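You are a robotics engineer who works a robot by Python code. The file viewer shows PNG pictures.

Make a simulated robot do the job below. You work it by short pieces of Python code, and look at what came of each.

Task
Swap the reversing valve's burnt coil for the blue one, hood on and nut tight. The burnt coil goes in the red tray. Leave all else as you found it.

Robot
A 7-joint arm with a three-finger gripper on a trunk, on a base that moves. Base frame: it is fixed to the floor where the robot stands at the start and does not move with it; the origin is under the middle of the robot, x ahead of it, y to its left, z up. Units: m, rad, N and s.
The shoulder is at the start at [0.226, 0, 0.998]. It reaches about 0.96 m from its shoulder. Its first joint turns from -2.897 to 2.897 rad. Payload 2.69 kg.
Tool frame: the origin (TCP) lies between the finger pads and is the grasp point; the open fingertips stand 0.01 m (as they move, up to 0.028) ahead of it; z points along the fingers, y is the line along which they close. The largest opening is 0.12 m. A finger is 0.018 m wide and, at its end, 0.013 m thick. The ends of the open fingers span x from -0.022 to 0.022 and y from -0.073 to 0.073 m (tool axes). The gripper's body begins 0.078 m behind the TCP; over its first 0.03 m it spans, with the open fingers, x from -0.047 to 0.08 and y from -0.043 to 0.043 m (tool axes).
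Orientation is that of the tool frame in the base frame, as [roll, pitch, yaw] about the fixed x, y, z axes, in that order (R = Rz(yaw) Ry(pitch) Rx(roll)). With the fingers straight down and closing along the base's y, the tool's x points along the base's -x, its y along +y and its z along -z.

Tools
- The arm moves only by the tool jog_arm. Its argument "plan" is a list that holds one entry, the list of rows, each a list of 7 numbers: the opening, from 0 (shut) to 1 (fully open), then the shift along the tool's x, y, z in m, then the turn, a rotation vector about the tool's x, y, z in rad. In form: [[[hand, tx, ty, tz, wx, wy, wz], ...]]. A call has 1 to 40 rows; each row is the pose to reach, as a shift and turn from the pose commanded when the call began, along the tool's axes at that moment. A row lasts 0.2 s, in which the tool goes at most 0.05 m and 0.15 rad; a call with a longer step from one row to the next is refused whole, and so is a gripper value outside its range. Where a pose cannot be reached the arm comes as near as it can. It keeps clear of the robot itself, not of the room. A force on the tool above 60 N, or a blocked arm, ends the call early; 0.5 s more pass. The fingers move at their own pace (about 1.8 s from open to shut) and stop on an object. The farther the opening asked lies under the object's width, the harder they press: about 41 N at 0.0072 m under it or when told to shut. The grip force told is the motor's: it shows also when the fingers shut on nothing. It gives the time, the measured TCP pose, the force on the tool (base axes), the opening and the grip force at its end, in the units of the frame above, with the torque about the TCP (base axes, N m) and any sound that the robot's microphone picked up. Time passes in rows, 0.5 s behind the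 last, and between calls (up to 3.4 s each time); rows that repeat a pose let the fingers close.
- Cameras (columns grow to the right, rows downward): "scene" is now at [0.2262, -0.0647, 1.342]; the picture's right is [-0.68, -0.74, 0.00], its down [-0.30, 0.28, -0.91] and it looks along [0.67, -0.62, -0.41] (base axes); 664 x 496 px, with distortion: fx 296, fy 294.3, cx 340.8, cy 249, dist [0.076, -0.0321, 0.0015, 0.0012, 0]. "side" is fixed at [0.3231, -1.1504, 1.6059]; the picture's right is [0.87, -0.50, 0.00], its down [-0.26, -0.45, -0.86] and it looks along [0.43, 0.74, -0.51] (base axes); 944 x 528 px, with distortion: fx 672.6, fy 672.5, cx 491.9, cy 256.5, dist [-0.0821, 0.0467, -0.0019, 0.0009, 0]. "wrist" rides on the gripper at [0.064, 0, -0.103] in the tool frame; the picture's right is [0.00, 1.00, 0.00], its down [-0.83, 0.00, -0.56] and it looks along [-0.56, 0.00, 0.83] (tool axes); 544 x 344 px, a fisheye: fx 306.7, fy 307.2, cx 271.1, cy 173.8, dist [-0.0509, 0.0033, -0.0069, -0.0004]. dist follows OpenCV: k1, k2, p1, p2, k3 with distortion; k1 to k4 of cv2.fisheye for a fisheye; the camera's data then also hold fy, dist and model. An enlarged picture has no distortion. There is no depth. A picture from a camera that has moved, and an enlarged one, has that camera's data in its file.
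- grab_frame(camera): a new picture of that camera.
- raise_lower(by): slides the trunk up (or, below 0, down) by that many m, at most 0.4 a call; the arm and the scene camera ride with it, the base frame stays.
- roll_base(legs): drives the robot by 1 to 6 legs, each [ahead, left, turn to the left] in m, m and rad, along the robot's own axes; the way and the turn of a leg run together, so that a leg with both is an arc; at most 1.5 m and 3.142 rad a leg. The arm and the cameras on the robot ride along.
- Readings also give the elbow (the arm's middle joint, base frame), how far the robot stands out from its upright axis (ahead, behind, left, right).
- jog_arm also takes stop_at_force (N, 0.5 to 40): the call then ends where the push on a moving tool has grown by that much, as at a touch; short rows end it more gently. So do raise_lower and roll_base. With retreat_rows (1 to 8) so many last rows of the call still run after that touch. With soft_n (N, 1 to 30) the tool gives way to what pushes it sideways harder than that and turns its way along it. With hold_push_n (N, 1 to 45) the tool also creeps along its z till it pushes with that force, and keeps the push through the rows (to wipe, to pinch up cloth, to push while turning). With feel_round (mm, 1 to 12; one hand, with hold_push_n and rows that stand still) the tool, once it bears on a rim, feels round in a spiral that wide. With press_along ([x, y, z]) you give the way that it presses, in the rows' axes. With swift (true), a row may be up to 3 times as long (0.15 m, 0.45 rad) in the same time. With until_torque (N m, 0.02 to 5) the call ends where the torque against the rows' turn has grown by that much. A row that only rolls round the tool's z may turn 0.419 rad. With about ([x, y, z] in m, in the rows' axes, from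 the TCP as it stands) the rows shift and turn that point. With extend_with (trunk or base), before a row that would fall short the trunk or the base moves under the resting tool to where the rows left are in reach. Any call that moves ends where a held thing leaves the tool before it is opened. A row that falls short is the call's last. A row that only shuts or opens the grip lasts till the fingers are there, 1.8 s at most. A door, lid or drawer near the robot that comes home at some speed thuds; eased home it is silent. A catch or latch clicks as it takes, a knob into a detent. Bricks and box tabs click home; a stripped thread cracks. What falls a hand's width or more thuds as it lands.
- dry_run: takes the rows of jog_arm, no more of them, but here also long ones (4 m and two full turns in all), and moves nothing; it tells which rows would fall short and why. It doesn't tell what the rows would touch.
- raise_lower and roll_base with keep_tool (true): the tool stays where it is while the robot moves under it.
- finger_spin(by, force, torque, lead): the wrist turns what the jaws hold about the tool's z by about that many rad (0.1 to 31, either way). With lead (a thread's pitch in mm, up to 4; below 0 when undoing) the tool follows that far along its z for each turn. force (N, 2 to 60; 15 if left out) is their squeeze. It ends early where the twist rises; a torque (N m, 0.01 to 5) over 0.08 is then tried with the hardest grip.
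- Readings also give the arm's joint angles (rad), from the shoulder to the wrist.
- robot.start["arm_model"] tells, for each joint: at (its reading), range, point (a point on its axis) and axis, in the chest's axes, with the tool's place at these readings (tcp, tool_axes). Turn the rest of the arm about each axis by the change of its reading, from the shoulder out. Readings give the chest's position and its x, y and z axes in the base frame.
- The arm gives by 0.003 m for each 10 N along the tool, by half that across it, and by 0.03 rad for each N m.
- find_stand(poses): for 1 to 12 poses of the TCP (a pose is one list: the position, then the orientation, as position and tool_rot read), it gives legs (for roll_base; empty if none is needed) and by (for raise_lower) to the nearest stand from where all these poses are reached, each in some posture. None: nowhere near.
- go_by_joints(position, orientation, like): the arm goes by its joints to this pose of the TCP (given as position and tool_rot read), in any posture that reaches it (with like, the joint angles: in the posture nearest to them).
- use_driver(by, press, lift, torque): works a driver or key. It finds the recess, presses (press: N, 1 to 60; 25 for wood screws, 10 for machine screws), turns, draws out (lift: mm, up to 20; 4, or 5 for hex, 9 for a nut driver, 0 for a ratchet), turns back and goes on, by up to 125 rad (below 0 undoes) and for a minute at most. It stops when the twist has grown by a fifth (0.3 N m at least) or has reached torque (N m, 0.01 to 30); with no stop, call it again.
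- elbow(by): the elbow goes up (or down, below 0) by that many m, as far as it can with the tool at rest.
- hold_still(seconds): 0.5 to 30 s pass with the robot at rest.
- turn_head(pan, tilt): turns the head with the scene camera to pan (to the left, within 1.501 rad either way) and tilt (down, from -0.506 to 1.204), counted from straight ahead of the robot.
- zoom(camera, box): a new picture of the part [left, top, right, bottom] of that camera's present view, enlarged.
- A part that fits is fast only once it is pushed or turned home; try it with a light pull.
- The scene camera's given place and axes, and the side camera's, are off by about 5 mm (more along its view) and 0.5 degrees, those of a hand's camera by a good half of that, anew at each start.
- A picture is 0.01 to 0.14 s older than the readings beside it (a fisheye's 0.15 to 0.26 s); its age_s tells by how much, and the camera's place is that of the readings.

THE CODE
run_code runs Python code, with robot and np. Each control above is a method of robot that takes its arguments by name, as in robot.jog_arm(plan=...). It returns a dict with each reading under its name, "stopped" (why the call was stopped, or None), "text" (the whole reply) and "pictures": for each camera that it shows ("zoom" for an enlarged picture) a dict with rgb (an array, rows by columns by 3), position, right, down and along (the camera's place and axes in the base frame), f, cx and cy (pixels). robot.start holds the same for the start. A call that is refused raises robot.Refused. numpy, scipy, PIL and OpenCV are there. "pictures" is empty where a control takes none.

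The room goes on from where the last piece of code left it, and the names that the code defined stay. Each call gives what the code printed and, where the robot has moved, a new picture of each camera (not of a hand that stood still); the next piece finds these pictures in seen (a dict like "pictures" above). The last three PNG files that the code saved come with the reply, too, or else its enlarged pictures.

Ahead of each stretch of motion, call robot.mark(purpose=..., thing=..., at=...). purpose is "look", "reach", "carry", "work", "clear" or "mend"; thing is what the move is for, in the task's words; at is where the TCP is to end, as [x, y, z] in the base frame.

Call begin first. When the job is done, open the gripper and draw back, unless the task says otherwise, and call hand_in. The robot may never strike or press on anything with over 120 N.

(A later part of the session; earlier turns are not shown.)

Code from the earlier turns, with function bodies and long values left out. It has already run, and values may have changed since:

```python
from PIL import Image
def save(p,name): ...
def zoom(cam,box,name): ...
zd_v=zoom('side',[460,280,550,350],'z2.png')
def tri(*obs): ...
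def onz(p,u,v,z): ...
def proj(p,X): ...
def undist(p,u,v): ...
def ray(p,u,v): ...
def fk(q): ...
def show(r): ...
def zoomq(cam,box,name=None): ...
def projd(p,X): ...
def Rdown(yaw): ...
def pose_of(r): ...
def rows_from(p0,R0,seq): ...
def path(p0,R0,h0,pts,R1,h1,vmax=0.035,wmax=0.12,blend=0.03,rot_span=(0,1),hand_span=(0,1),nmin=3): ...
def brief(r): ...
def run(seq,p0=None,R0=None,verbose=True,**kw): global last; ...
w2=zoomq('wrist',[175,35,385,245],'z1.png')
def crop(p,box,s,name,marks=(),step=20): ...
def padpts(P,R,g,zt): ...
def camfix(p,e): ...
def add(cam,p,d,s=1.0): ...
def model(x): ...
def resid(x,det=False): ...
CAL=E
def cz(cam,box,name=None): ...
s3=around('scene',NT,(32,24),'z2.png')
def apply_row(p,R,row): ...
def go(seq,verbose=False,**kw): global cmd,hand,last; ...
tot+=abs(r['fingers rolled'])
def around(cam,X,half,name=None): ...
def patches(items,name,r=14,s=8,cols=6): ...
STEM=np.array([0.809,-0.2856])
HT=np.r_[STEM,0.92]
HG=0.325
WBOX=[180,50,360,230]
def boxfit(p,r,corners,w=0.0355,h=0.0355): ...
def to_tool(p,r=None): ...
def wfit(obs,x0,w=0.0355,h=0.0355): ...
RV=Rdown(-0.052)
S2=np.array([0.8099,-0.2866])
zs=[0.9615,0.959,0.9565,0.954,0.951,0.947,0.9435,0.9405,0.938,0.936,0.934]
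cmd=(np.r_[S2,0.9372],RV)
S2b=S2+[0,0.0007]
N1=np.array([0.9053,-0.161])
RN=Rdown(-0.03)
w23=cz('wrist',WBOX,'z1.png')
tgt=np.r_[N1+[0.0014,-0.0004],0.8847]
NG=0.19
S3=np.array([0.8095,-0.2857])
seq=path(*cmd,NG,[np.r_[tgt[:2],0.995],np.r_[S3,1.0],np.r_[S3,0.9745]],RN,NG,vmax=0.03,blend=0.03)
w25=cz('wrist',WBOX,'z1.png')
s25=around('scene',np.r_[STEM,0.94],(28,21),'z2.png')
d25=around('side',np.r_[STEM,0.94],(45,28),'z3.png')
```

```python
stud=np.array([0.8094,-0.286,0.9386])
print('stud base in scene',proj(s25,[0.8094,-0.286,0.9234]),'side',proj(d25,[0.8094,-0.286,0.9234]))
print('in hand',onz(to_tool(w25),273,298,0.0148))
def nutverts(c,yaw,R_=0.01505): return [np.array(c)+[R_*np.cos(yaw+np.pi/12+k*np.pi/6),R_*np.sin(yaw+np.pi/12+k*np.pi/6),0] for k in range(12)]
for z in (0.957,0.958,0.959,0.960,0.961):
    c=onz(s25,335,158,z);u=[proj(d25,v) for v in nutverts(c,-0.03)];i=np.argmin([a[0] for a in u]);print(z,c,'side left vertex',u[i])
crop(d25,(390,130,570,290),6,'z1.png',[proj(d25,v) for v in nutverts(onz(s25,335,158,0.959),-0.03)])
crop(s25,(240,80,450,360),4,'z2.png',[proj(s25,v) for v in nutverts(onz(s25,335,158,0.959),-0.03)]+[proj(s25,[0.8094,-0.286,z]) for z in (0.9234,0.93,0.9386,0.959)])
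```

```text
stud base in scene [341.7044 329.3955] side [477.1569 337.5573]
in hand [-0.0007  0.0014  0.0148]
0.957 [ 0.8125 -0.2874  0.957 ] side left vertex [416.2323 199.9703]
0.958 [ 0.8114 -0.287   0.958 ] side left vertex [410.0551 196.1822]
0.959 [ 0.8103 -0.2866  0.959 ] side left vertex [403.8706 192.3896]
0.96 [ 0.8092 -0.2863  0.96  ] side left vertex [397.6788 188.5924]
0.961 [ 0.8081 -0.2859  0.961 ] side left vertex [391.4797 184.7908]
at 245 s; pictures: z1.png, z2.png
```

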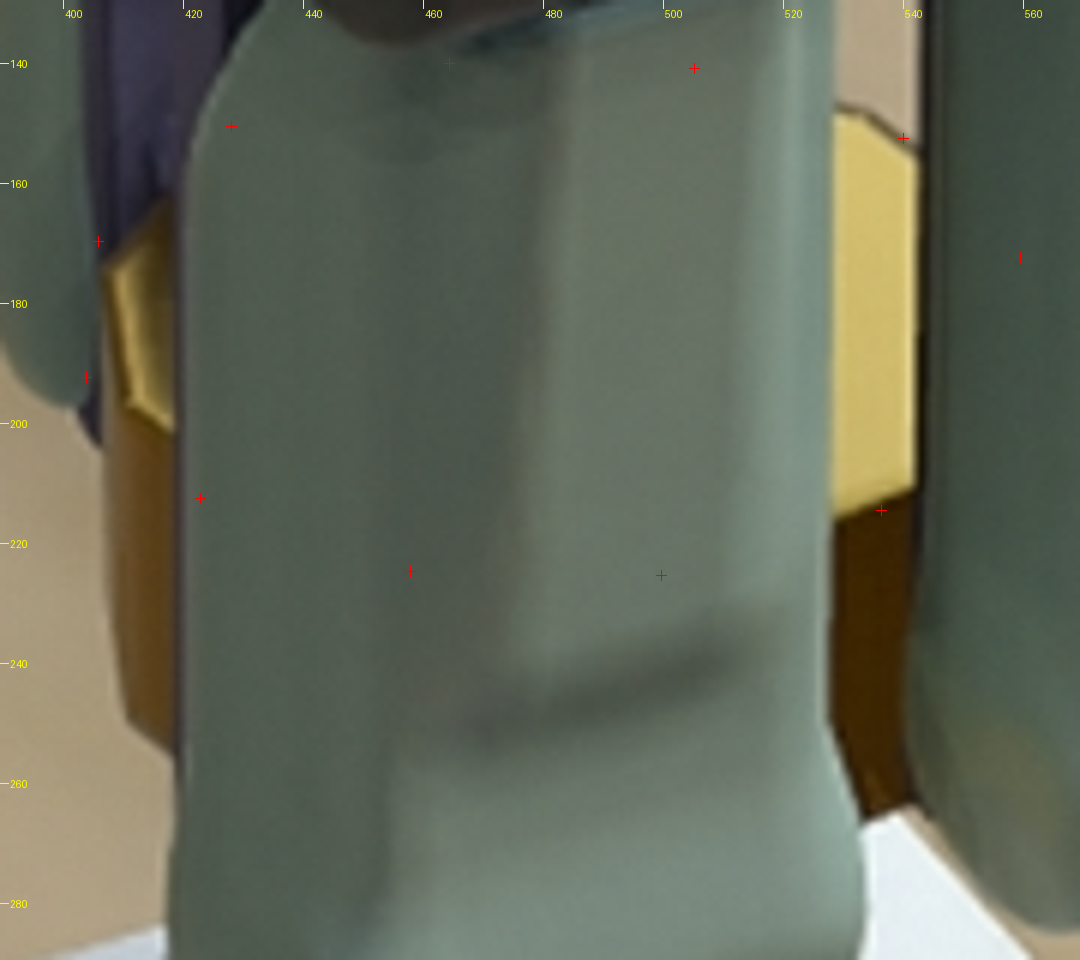

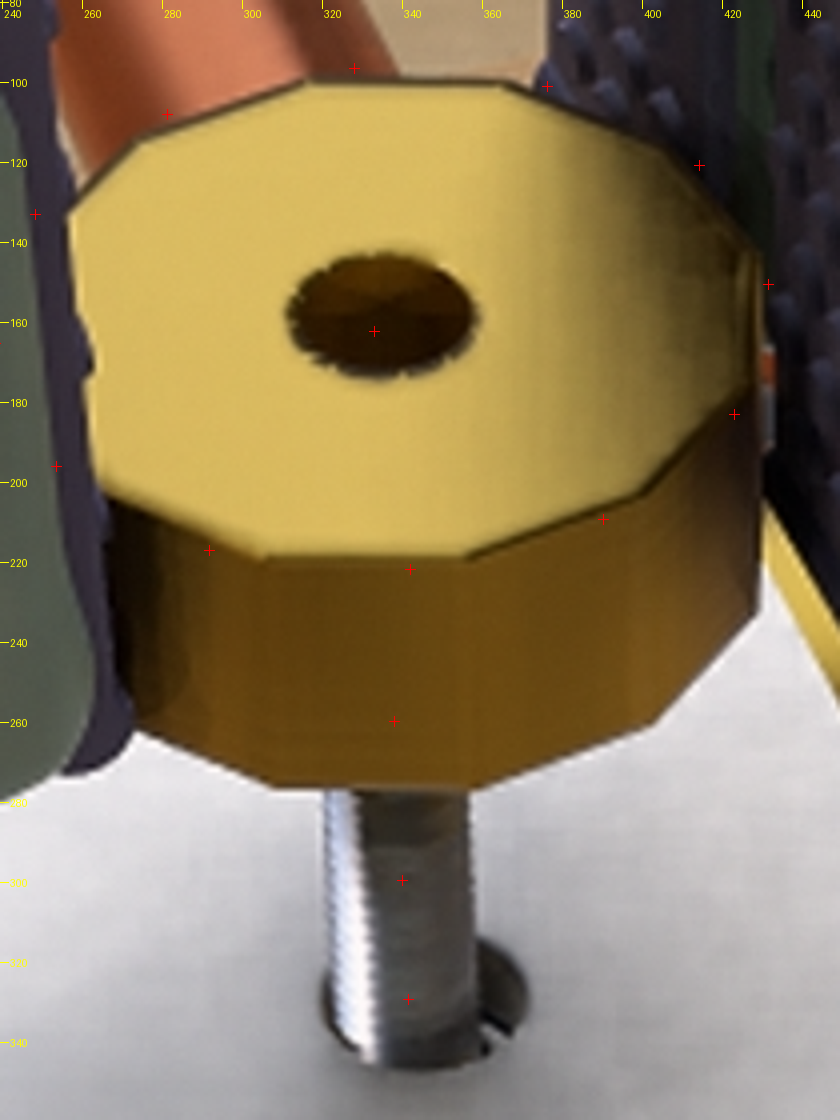

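```python
S3=np.array([0.8087,-0.2852])
robot.mark(purpose='carry',thing="reversing valve's nut",at=[*S3.tolist(),0.959])
zs=[0.9735,0.972,0.970,0.968,0.966,0.964,0.962,0.960,0.958,0.956,0.9545]
r=go([(np.r_[S3,z],RN,NG) for z in zs],stop_at_force=4,verbose=True)
w26=cz('wrist',WBOX,'z1.png');s26=around('scene',np.r_[STEM,0.935],(28,21),'z2.png');d26=around('side',np.r_[STEM,0.935],(45,28),'z3.png')
```

```text
time: 247.3
position: [0.8102, -0.2862, 0.9588]
tool_rot: [3.137, 0.003, -0.029]
force: [1.1, 0.0, 0.6]
moment: [-0.03, -0.01, -0.01]
finger_gap: 0.0278
grasp_force: 23.8
joint angles: [-1.183, 1.981, 1.312, 1.911, 1.094, 1.656, -1.23]
elbow: [0.669, 0.0446, 1.1458]
joints allow a turn about the tool's z of: [4.363, -0.698]
trunk travel left (down, up): [-0.572, 0.041]
robot x, y, heading: [0.1987, -0.044, -0.458]
stands out: [0.736, 0.306, 0.365, 0.306]
chest position: [0.3139, -0.1017, 0.997]
chest axes: [[0.8978, -0.4404, 0.0], [0.4404, 0.8978, 0.0], [0.0, 0.0, 1.0]]
head pan, tilt: [0.049, 0.721]
stopped in row 10: the force on the tool changed by as much as was asked; the commanded pose now lies on the row's line, as far along as the tool got
at 247 s; pictures: scene, wrist, side, z1.png, z2.png, z3.png
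```

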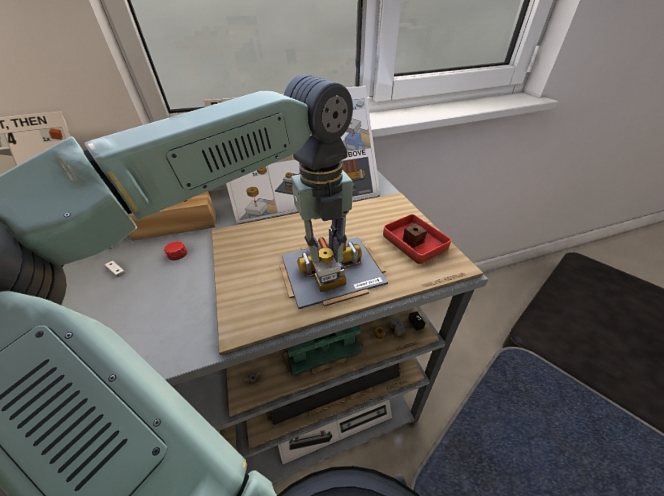

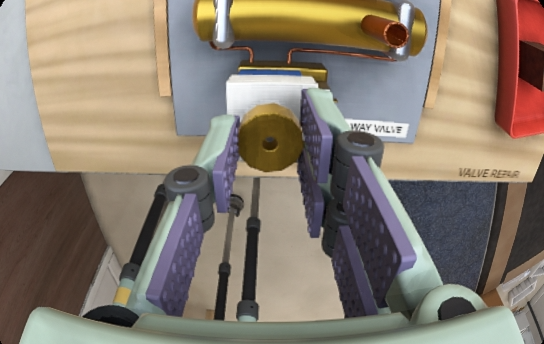

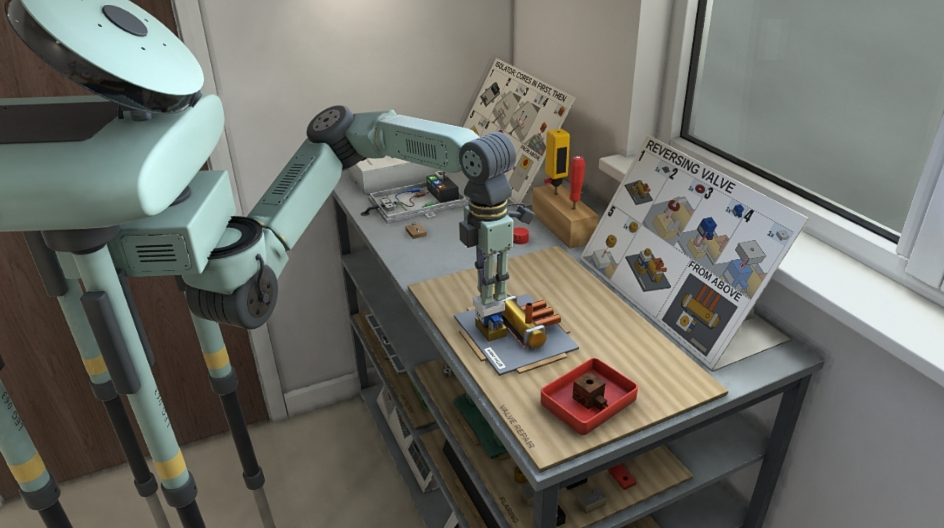

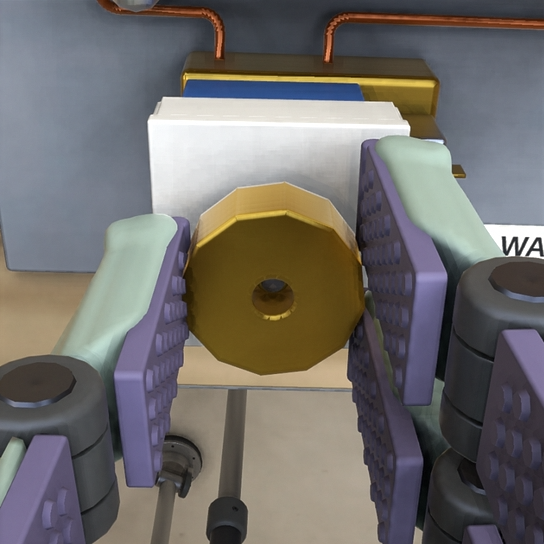

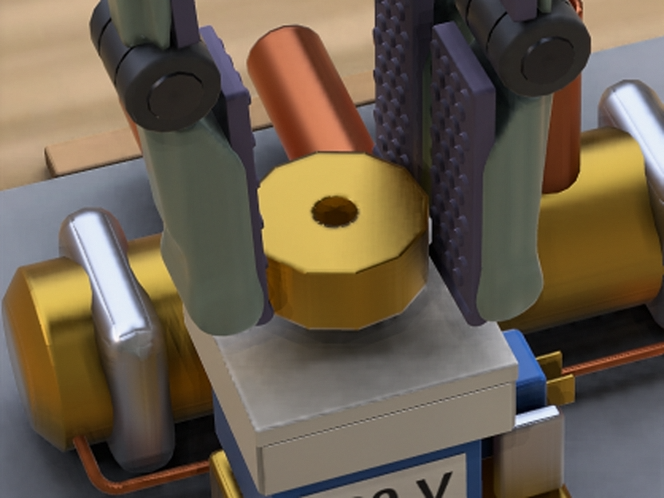

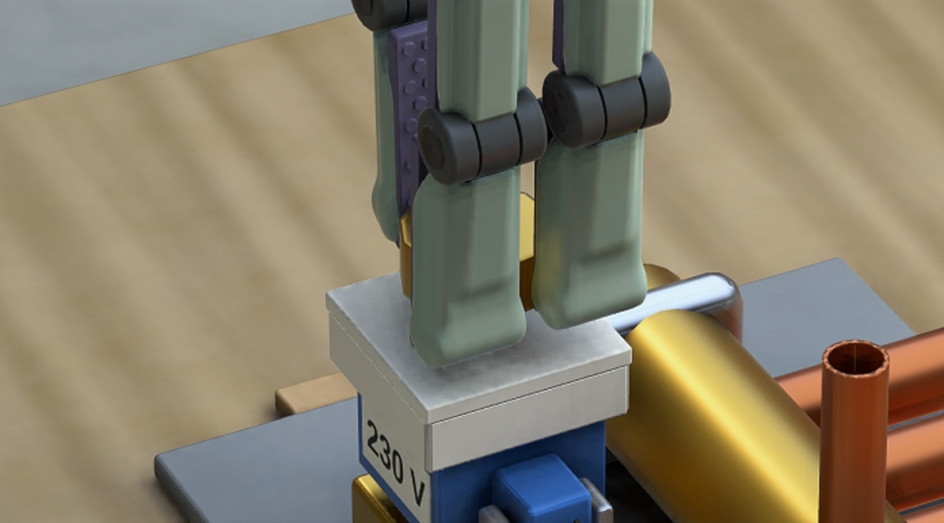

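```python
robot.mark(purpose='work',thing="reversing valve's nut",at=[0.809,-0.2855,0.955])
r=robot.finger_spin(by=31,force=15,torque=0.5,lead=1.0);last=r;show(r);tin=r['fingers rolled']
w27=cz('wrist',WBOX,'z1.png');s27=around('scene',np.r_[STEM,0.935],(28,21),'z2.png');d27=around('side',np.r_[STEM,0.935],(45,28),'z3.png')
```

```text
time: 305.6
position: [0.808, -0.2864, 0.956]
tool_rot: [3.13, 0.008, 2.227]
force: [0.4, -0.1, -0.9]
mean force: [0.06, 0.06, 0.12]
moment: [-0.02, 0.02, -0.02]
finger_gap: 0.0418
grasp_force: 0.1
joint angles: [-1.038, 1.613, 1.07, 1.929, 1.353, 2.016, 2.649]
elbow: [0.7211, 0.0292, 1.0286]
trunk travel left (down, up): [-0.572, 0.041]
robot x, y, heading: [0.1987, -0.044, -0.458]
stands out: [0.7, 0.306, 0.368, 0.306]
chest position: [0.3139, -0.1017, 0.997]
chest axes: [[0.8978, -0.4405, 0.0], [0.4405, 0.8978, 0.0], [0.0, 0.0, 1.0]]
head pan, tilt: [0.049, 0.721]
fingers rolled: 19.722
strokes: 7
at 306 s; pictures: scene, wrist, side, z1.png, z2.png, z3.png
```

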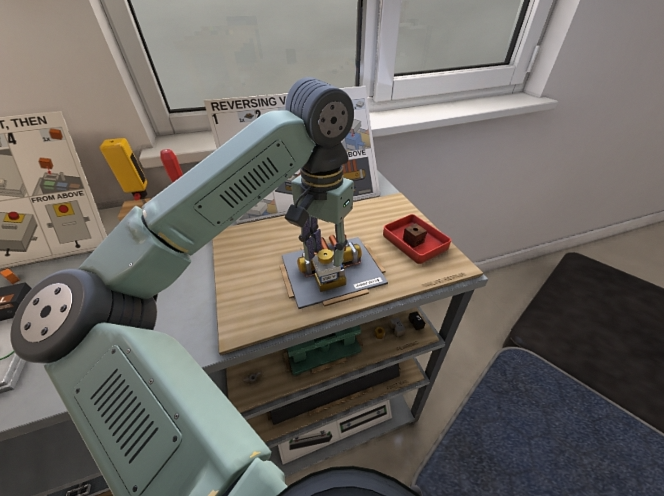

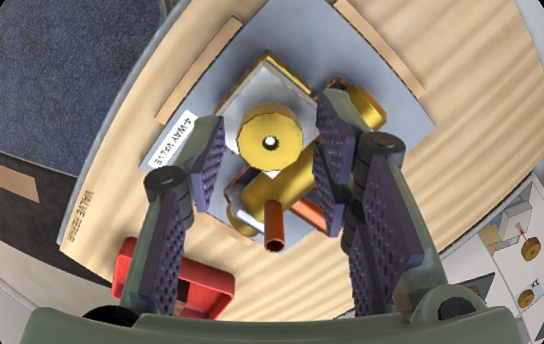

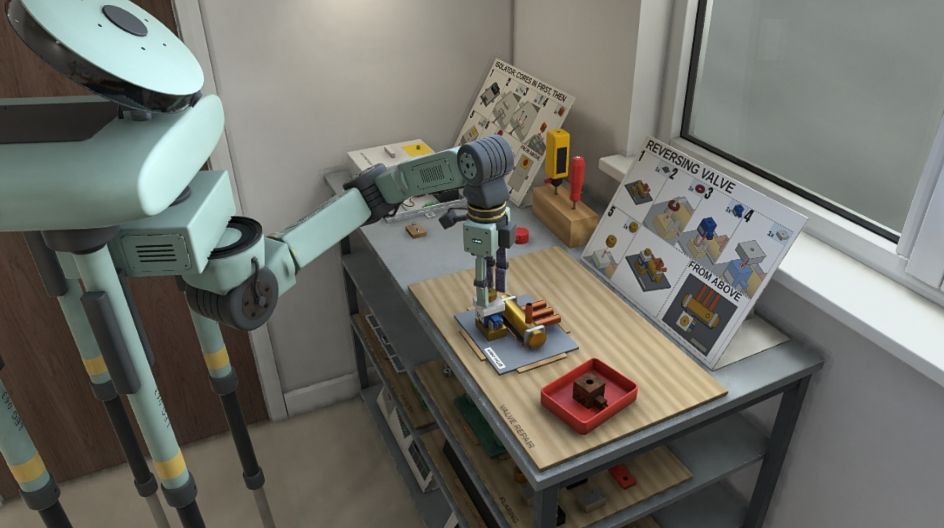

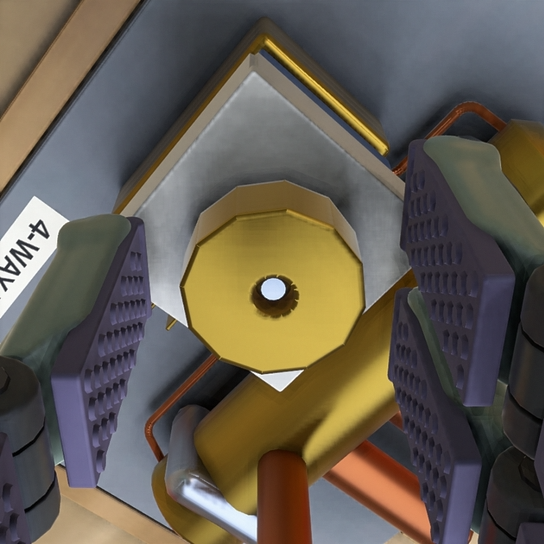

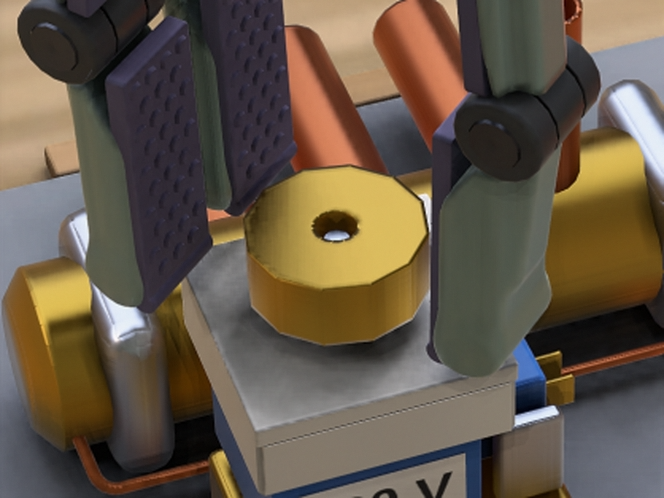

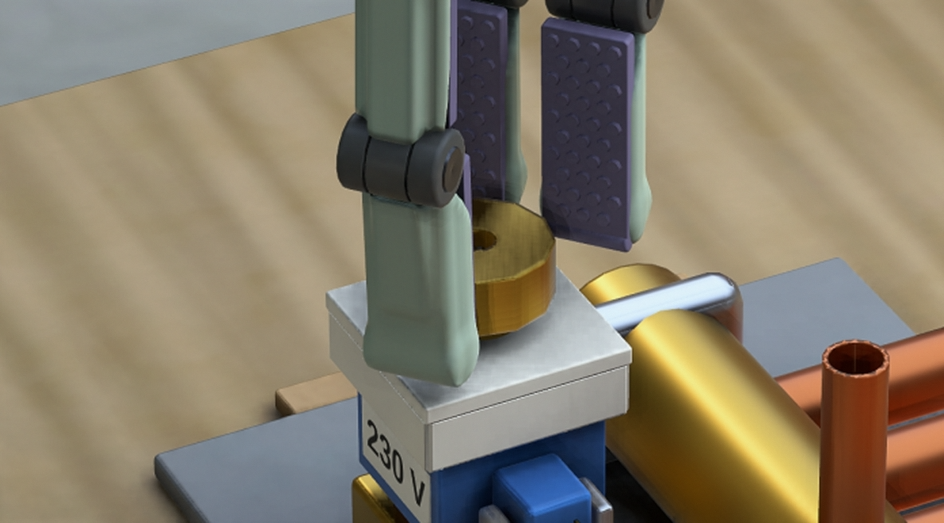

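```python
print('nut top',tri((s27,336,226),(d27,478,240)))
robot.mark(purpose='work',thing="reversing valve's nut",at=[0.809,-0.2855,0.955])
r=robot.finger_spin(by=8.5,force=15,torque=0.5,lead=1.0);last=r;show(r);tin+=r['fingers rolled']
w28=cz('wrist',WBOX,'z1.png');s28=around('scene',np.r_[STEM,0.935],(28,21),'z2.png');d28=around('side',np.r_[STEM,0.935],(45,28),'z3.png')
```

```text
nut top (array([ 0.8096, -0.2858,  0.9411]), [0.0003, 0.0003])
time: 337.6
position: [0.8074, -0.2884, 0.9556]
tool_rot: [-3.13, 0.013, -2.023]
force: [-0.1, 0.2, -1.4]
mean force: [-0.09, -0.07, 0.01]
moment: [-0.02, 0.0, -0.03]
finger_gap: 0.0418
grasp_force: 0.1
joint angles: [-1.122, 1.815, 1.213, 1.932, 1.225, 1.808, 0.675]
elbow: [0.695, 0.0432, 1.0965]
trunk travel left (down, up): [-0.572, 0.041]
robot x, y, heading: [0.1987, -0.044, -0.458]
stands out: [0.7, 0.306, 0.366, 0.306]
chest position: [0.3139, -0.1017, 0.997]
chest axes: [[0.8978, -0.4405, 0.0], [0.4405, 0.8978, 0.0], [0.0, 0.0, 1.0]]
head pan, tilt: [0.049, 0.721]
fingers rolled: 5.201
strokes: 4
stopped: the twist at the wrist rose to the torque asked for
at 338 s; pictures: scene, wrist, side, z1.png, z2.png, z3.png
```

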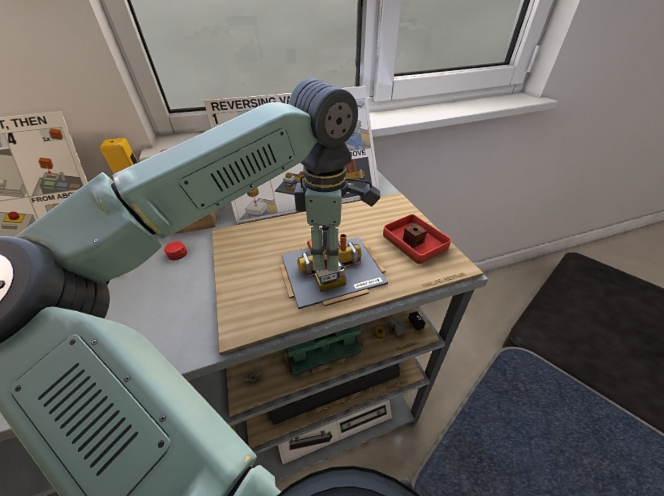

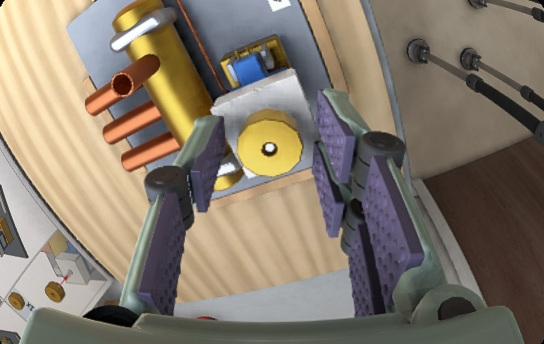

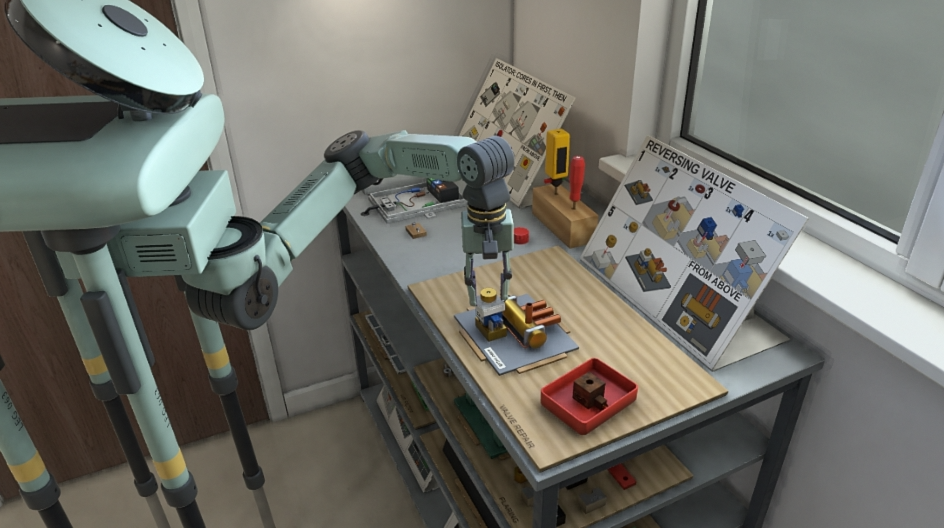

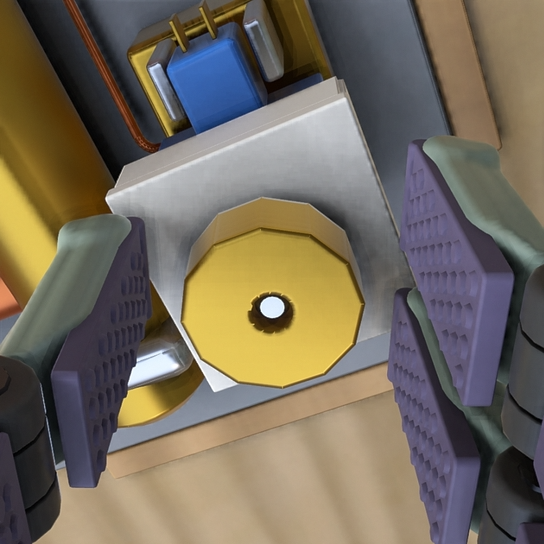

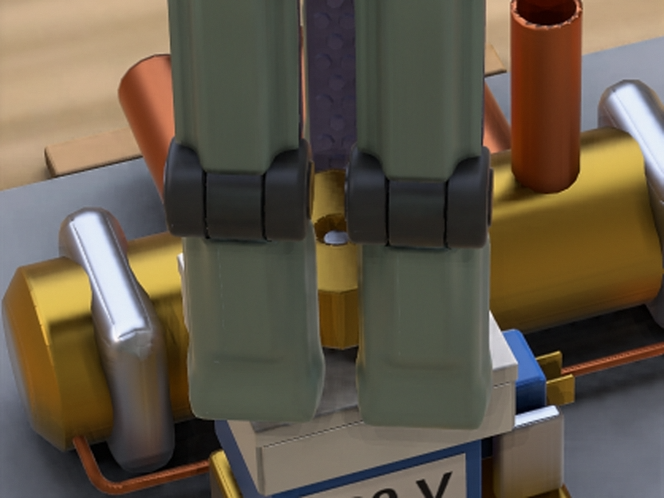

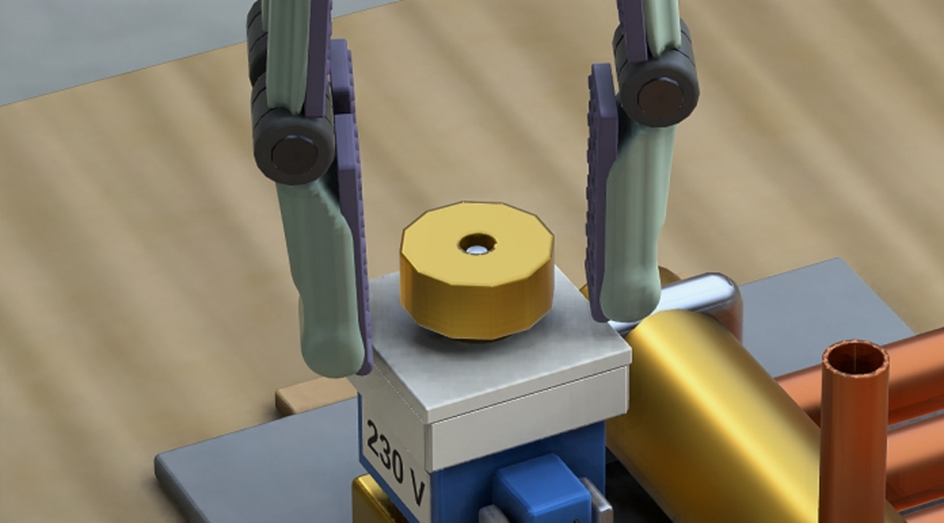

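```python
def ang12(p,verts,z=0.9404):
    V=np.array([onz(p,u,v,z) for u,v in verts]);E_=np.diff(V,axis=0);a=np.arctan2(E_[:,1],E_[:,0])
    return np.degrees(np.angle(np.mean(np.exp(12j*a)))/12)
print('now',ang12(w28,[(183,278),(213,243),(260,228),(309,234),(348,262),(364,305),(357,347),(327,377),(283,388),(237,382),(199,359),(181,321)]))
print('start',ang12(camfix(w2,CAL['wrist']),[(195.5,207.5),(202,176),(225,152.5),(258.5,143.5),(292,152),(315.5,175),(322.5,206),(313,236),(290,257),(260,264.5),(229,258),(205,237)]))
print('now top',tri((s28,335.5,229.5),(d28,477,244)),'start',tri((s3,337.5,232),(camfix(zd_v,CAL['side']),349,92)))
a=zoomq('side',[460,280,550,350]);
Image.fromarray(np.vstack([zd_v['rgb'][:330,150:600],a['rgb'][:330,150:600]])).resize((900,1320),Image.BICUBIC).save('z1.png')
print(tin,tot)
```

```text
now -4.212715786951011
start 11.957691330610425
now top (array([ 0.8096, -0.2857,  0.9403]), [0.0002, 0.0002]) start (array([ 0.8094, -0.2861,  0.9403]), [0.0001, 0.0001])
24.923000000000002 28.641
at 338 s; pictures: z1.png
```

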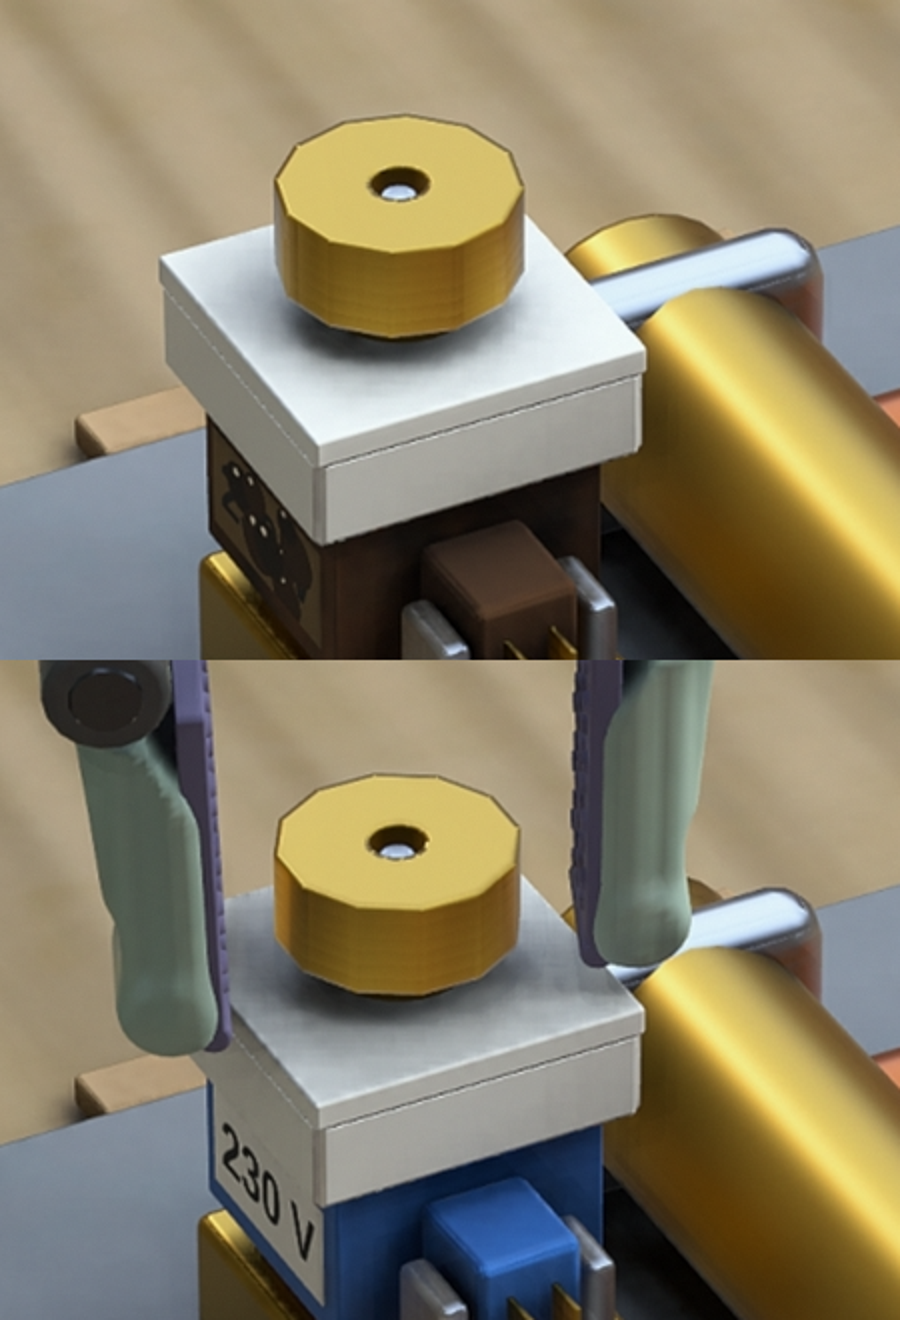

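```python
cmd=pose_of(last);hand=0.35
end=np.array([0.765,-0.255,1.06])
robot.mark(purpose='clear',thing="reversing valve's nut",at=end.tolist())
seq=path(*cmd,hand,[np.r_[cmd[0][:2],1.02],end],cmd[1],1.0,vmax=0.03,blend=0.03,hand_span=(0.1,1.0))
r=go(seq,verbose=True)
f1=around('scene',np.r_[STEM,0.90],(50,38),'z1.png');f2=zoomq('side',[400,250,670,440],'z2.png');f3=around('side',np.r_[STEM,0.905],(45,28),'z3.png')
```

```text
time: 339.5
position: [0.7642, -0.2545, 1.0605]
tool_rot: [-3.123, 0.012, -2.025]
force: [-0.2, -0.4, 1.1]
moment: [-0.01, 0.01, -0.02]
finger_gap: 0.1202
grasp_force: 0.0
joint angles: [-1.223, 1.96, 0.998, 1.892, 1.007, 1.932, 0.681]
elbow: [0.6569, 0.0586, 1.1484]
joints allow a turn about the tool's z of: [2.269, -0.349]
trunk travel left (down, up): [-0.572, 0.041]
robot x, y, heading: [0.1987, -0.044, -0.458]
stands out: [0.679, 0.306, 0.367, 0.306]
chest position: [0.3139, -0.1017, 0.9965]
chest axes: [[0.8978, -0.4405, 0.0], [0.4405, 0.8978, 0.0], [0.0, 0.0, 1.0]]
head pan, tilt: [0.049, 0.721]
at 339 s; pictures: scene, wrist, side, z1.png, z2.png, z3.png
```

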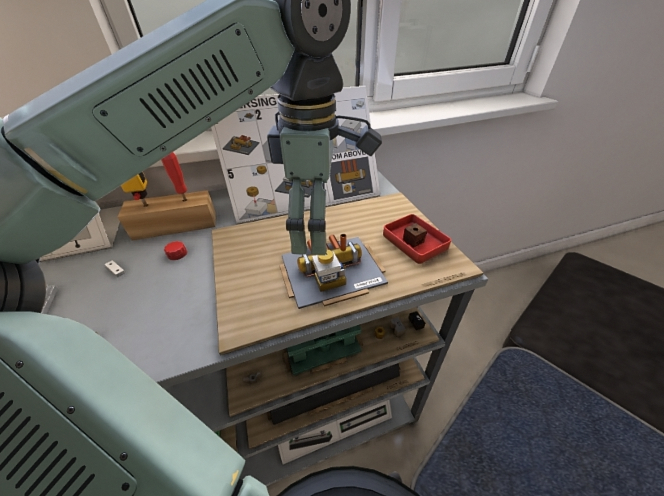

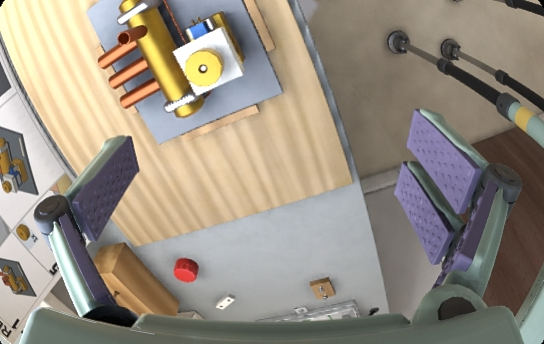

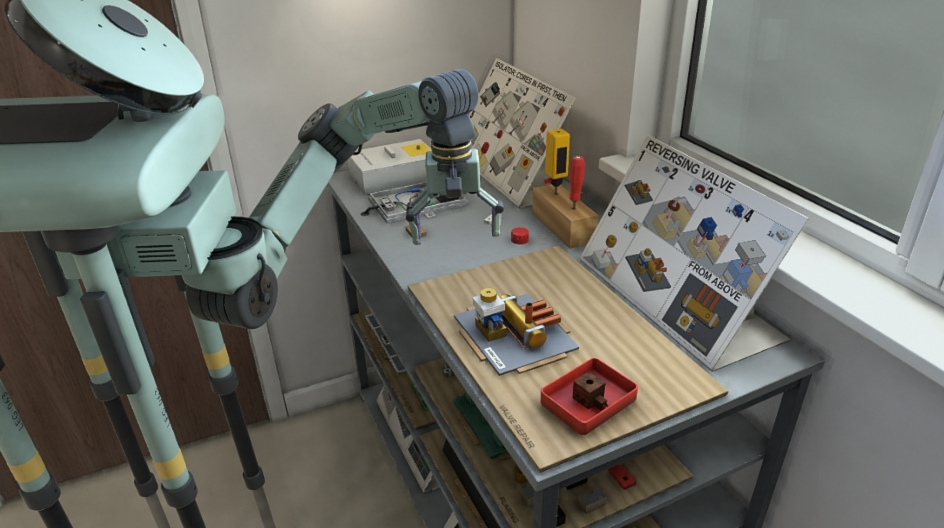

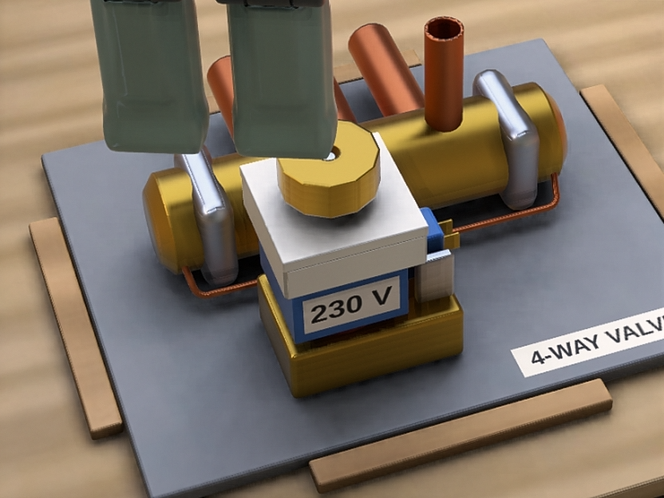

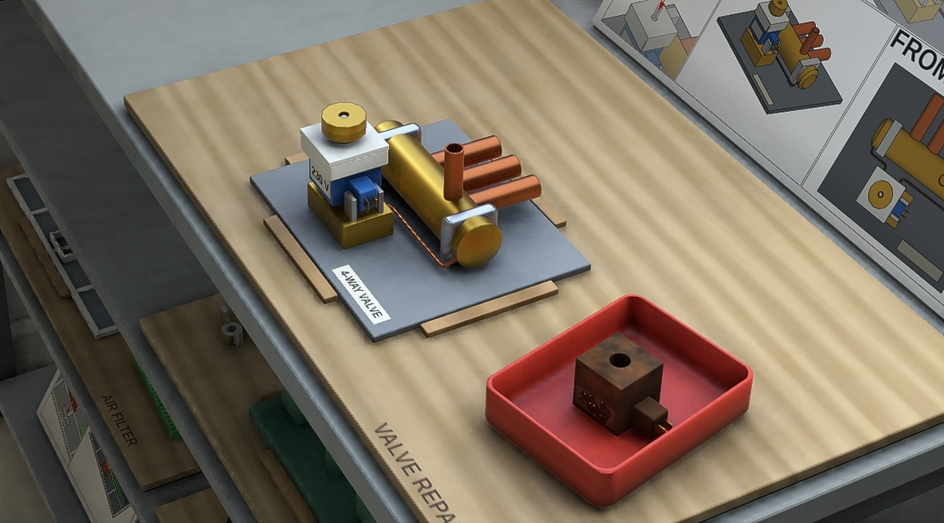

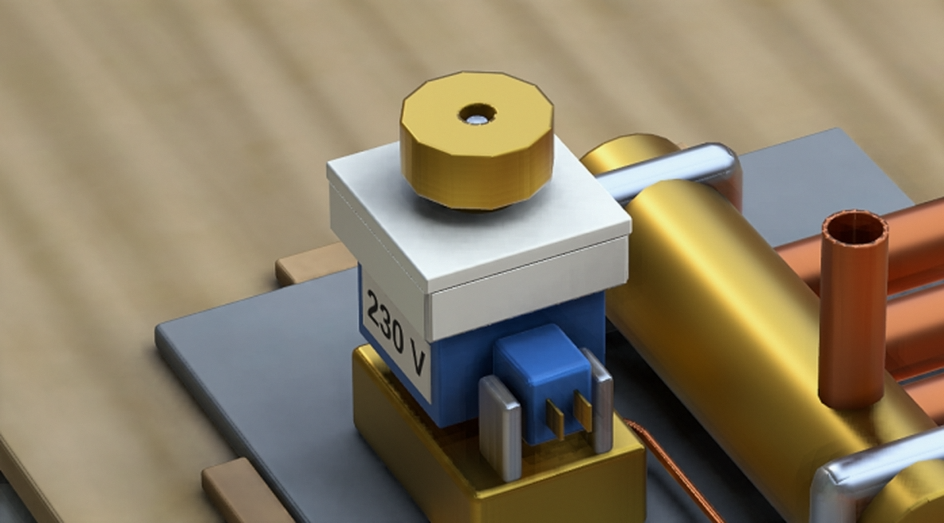

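Request:
hand_in()

```text
Handed in.
```

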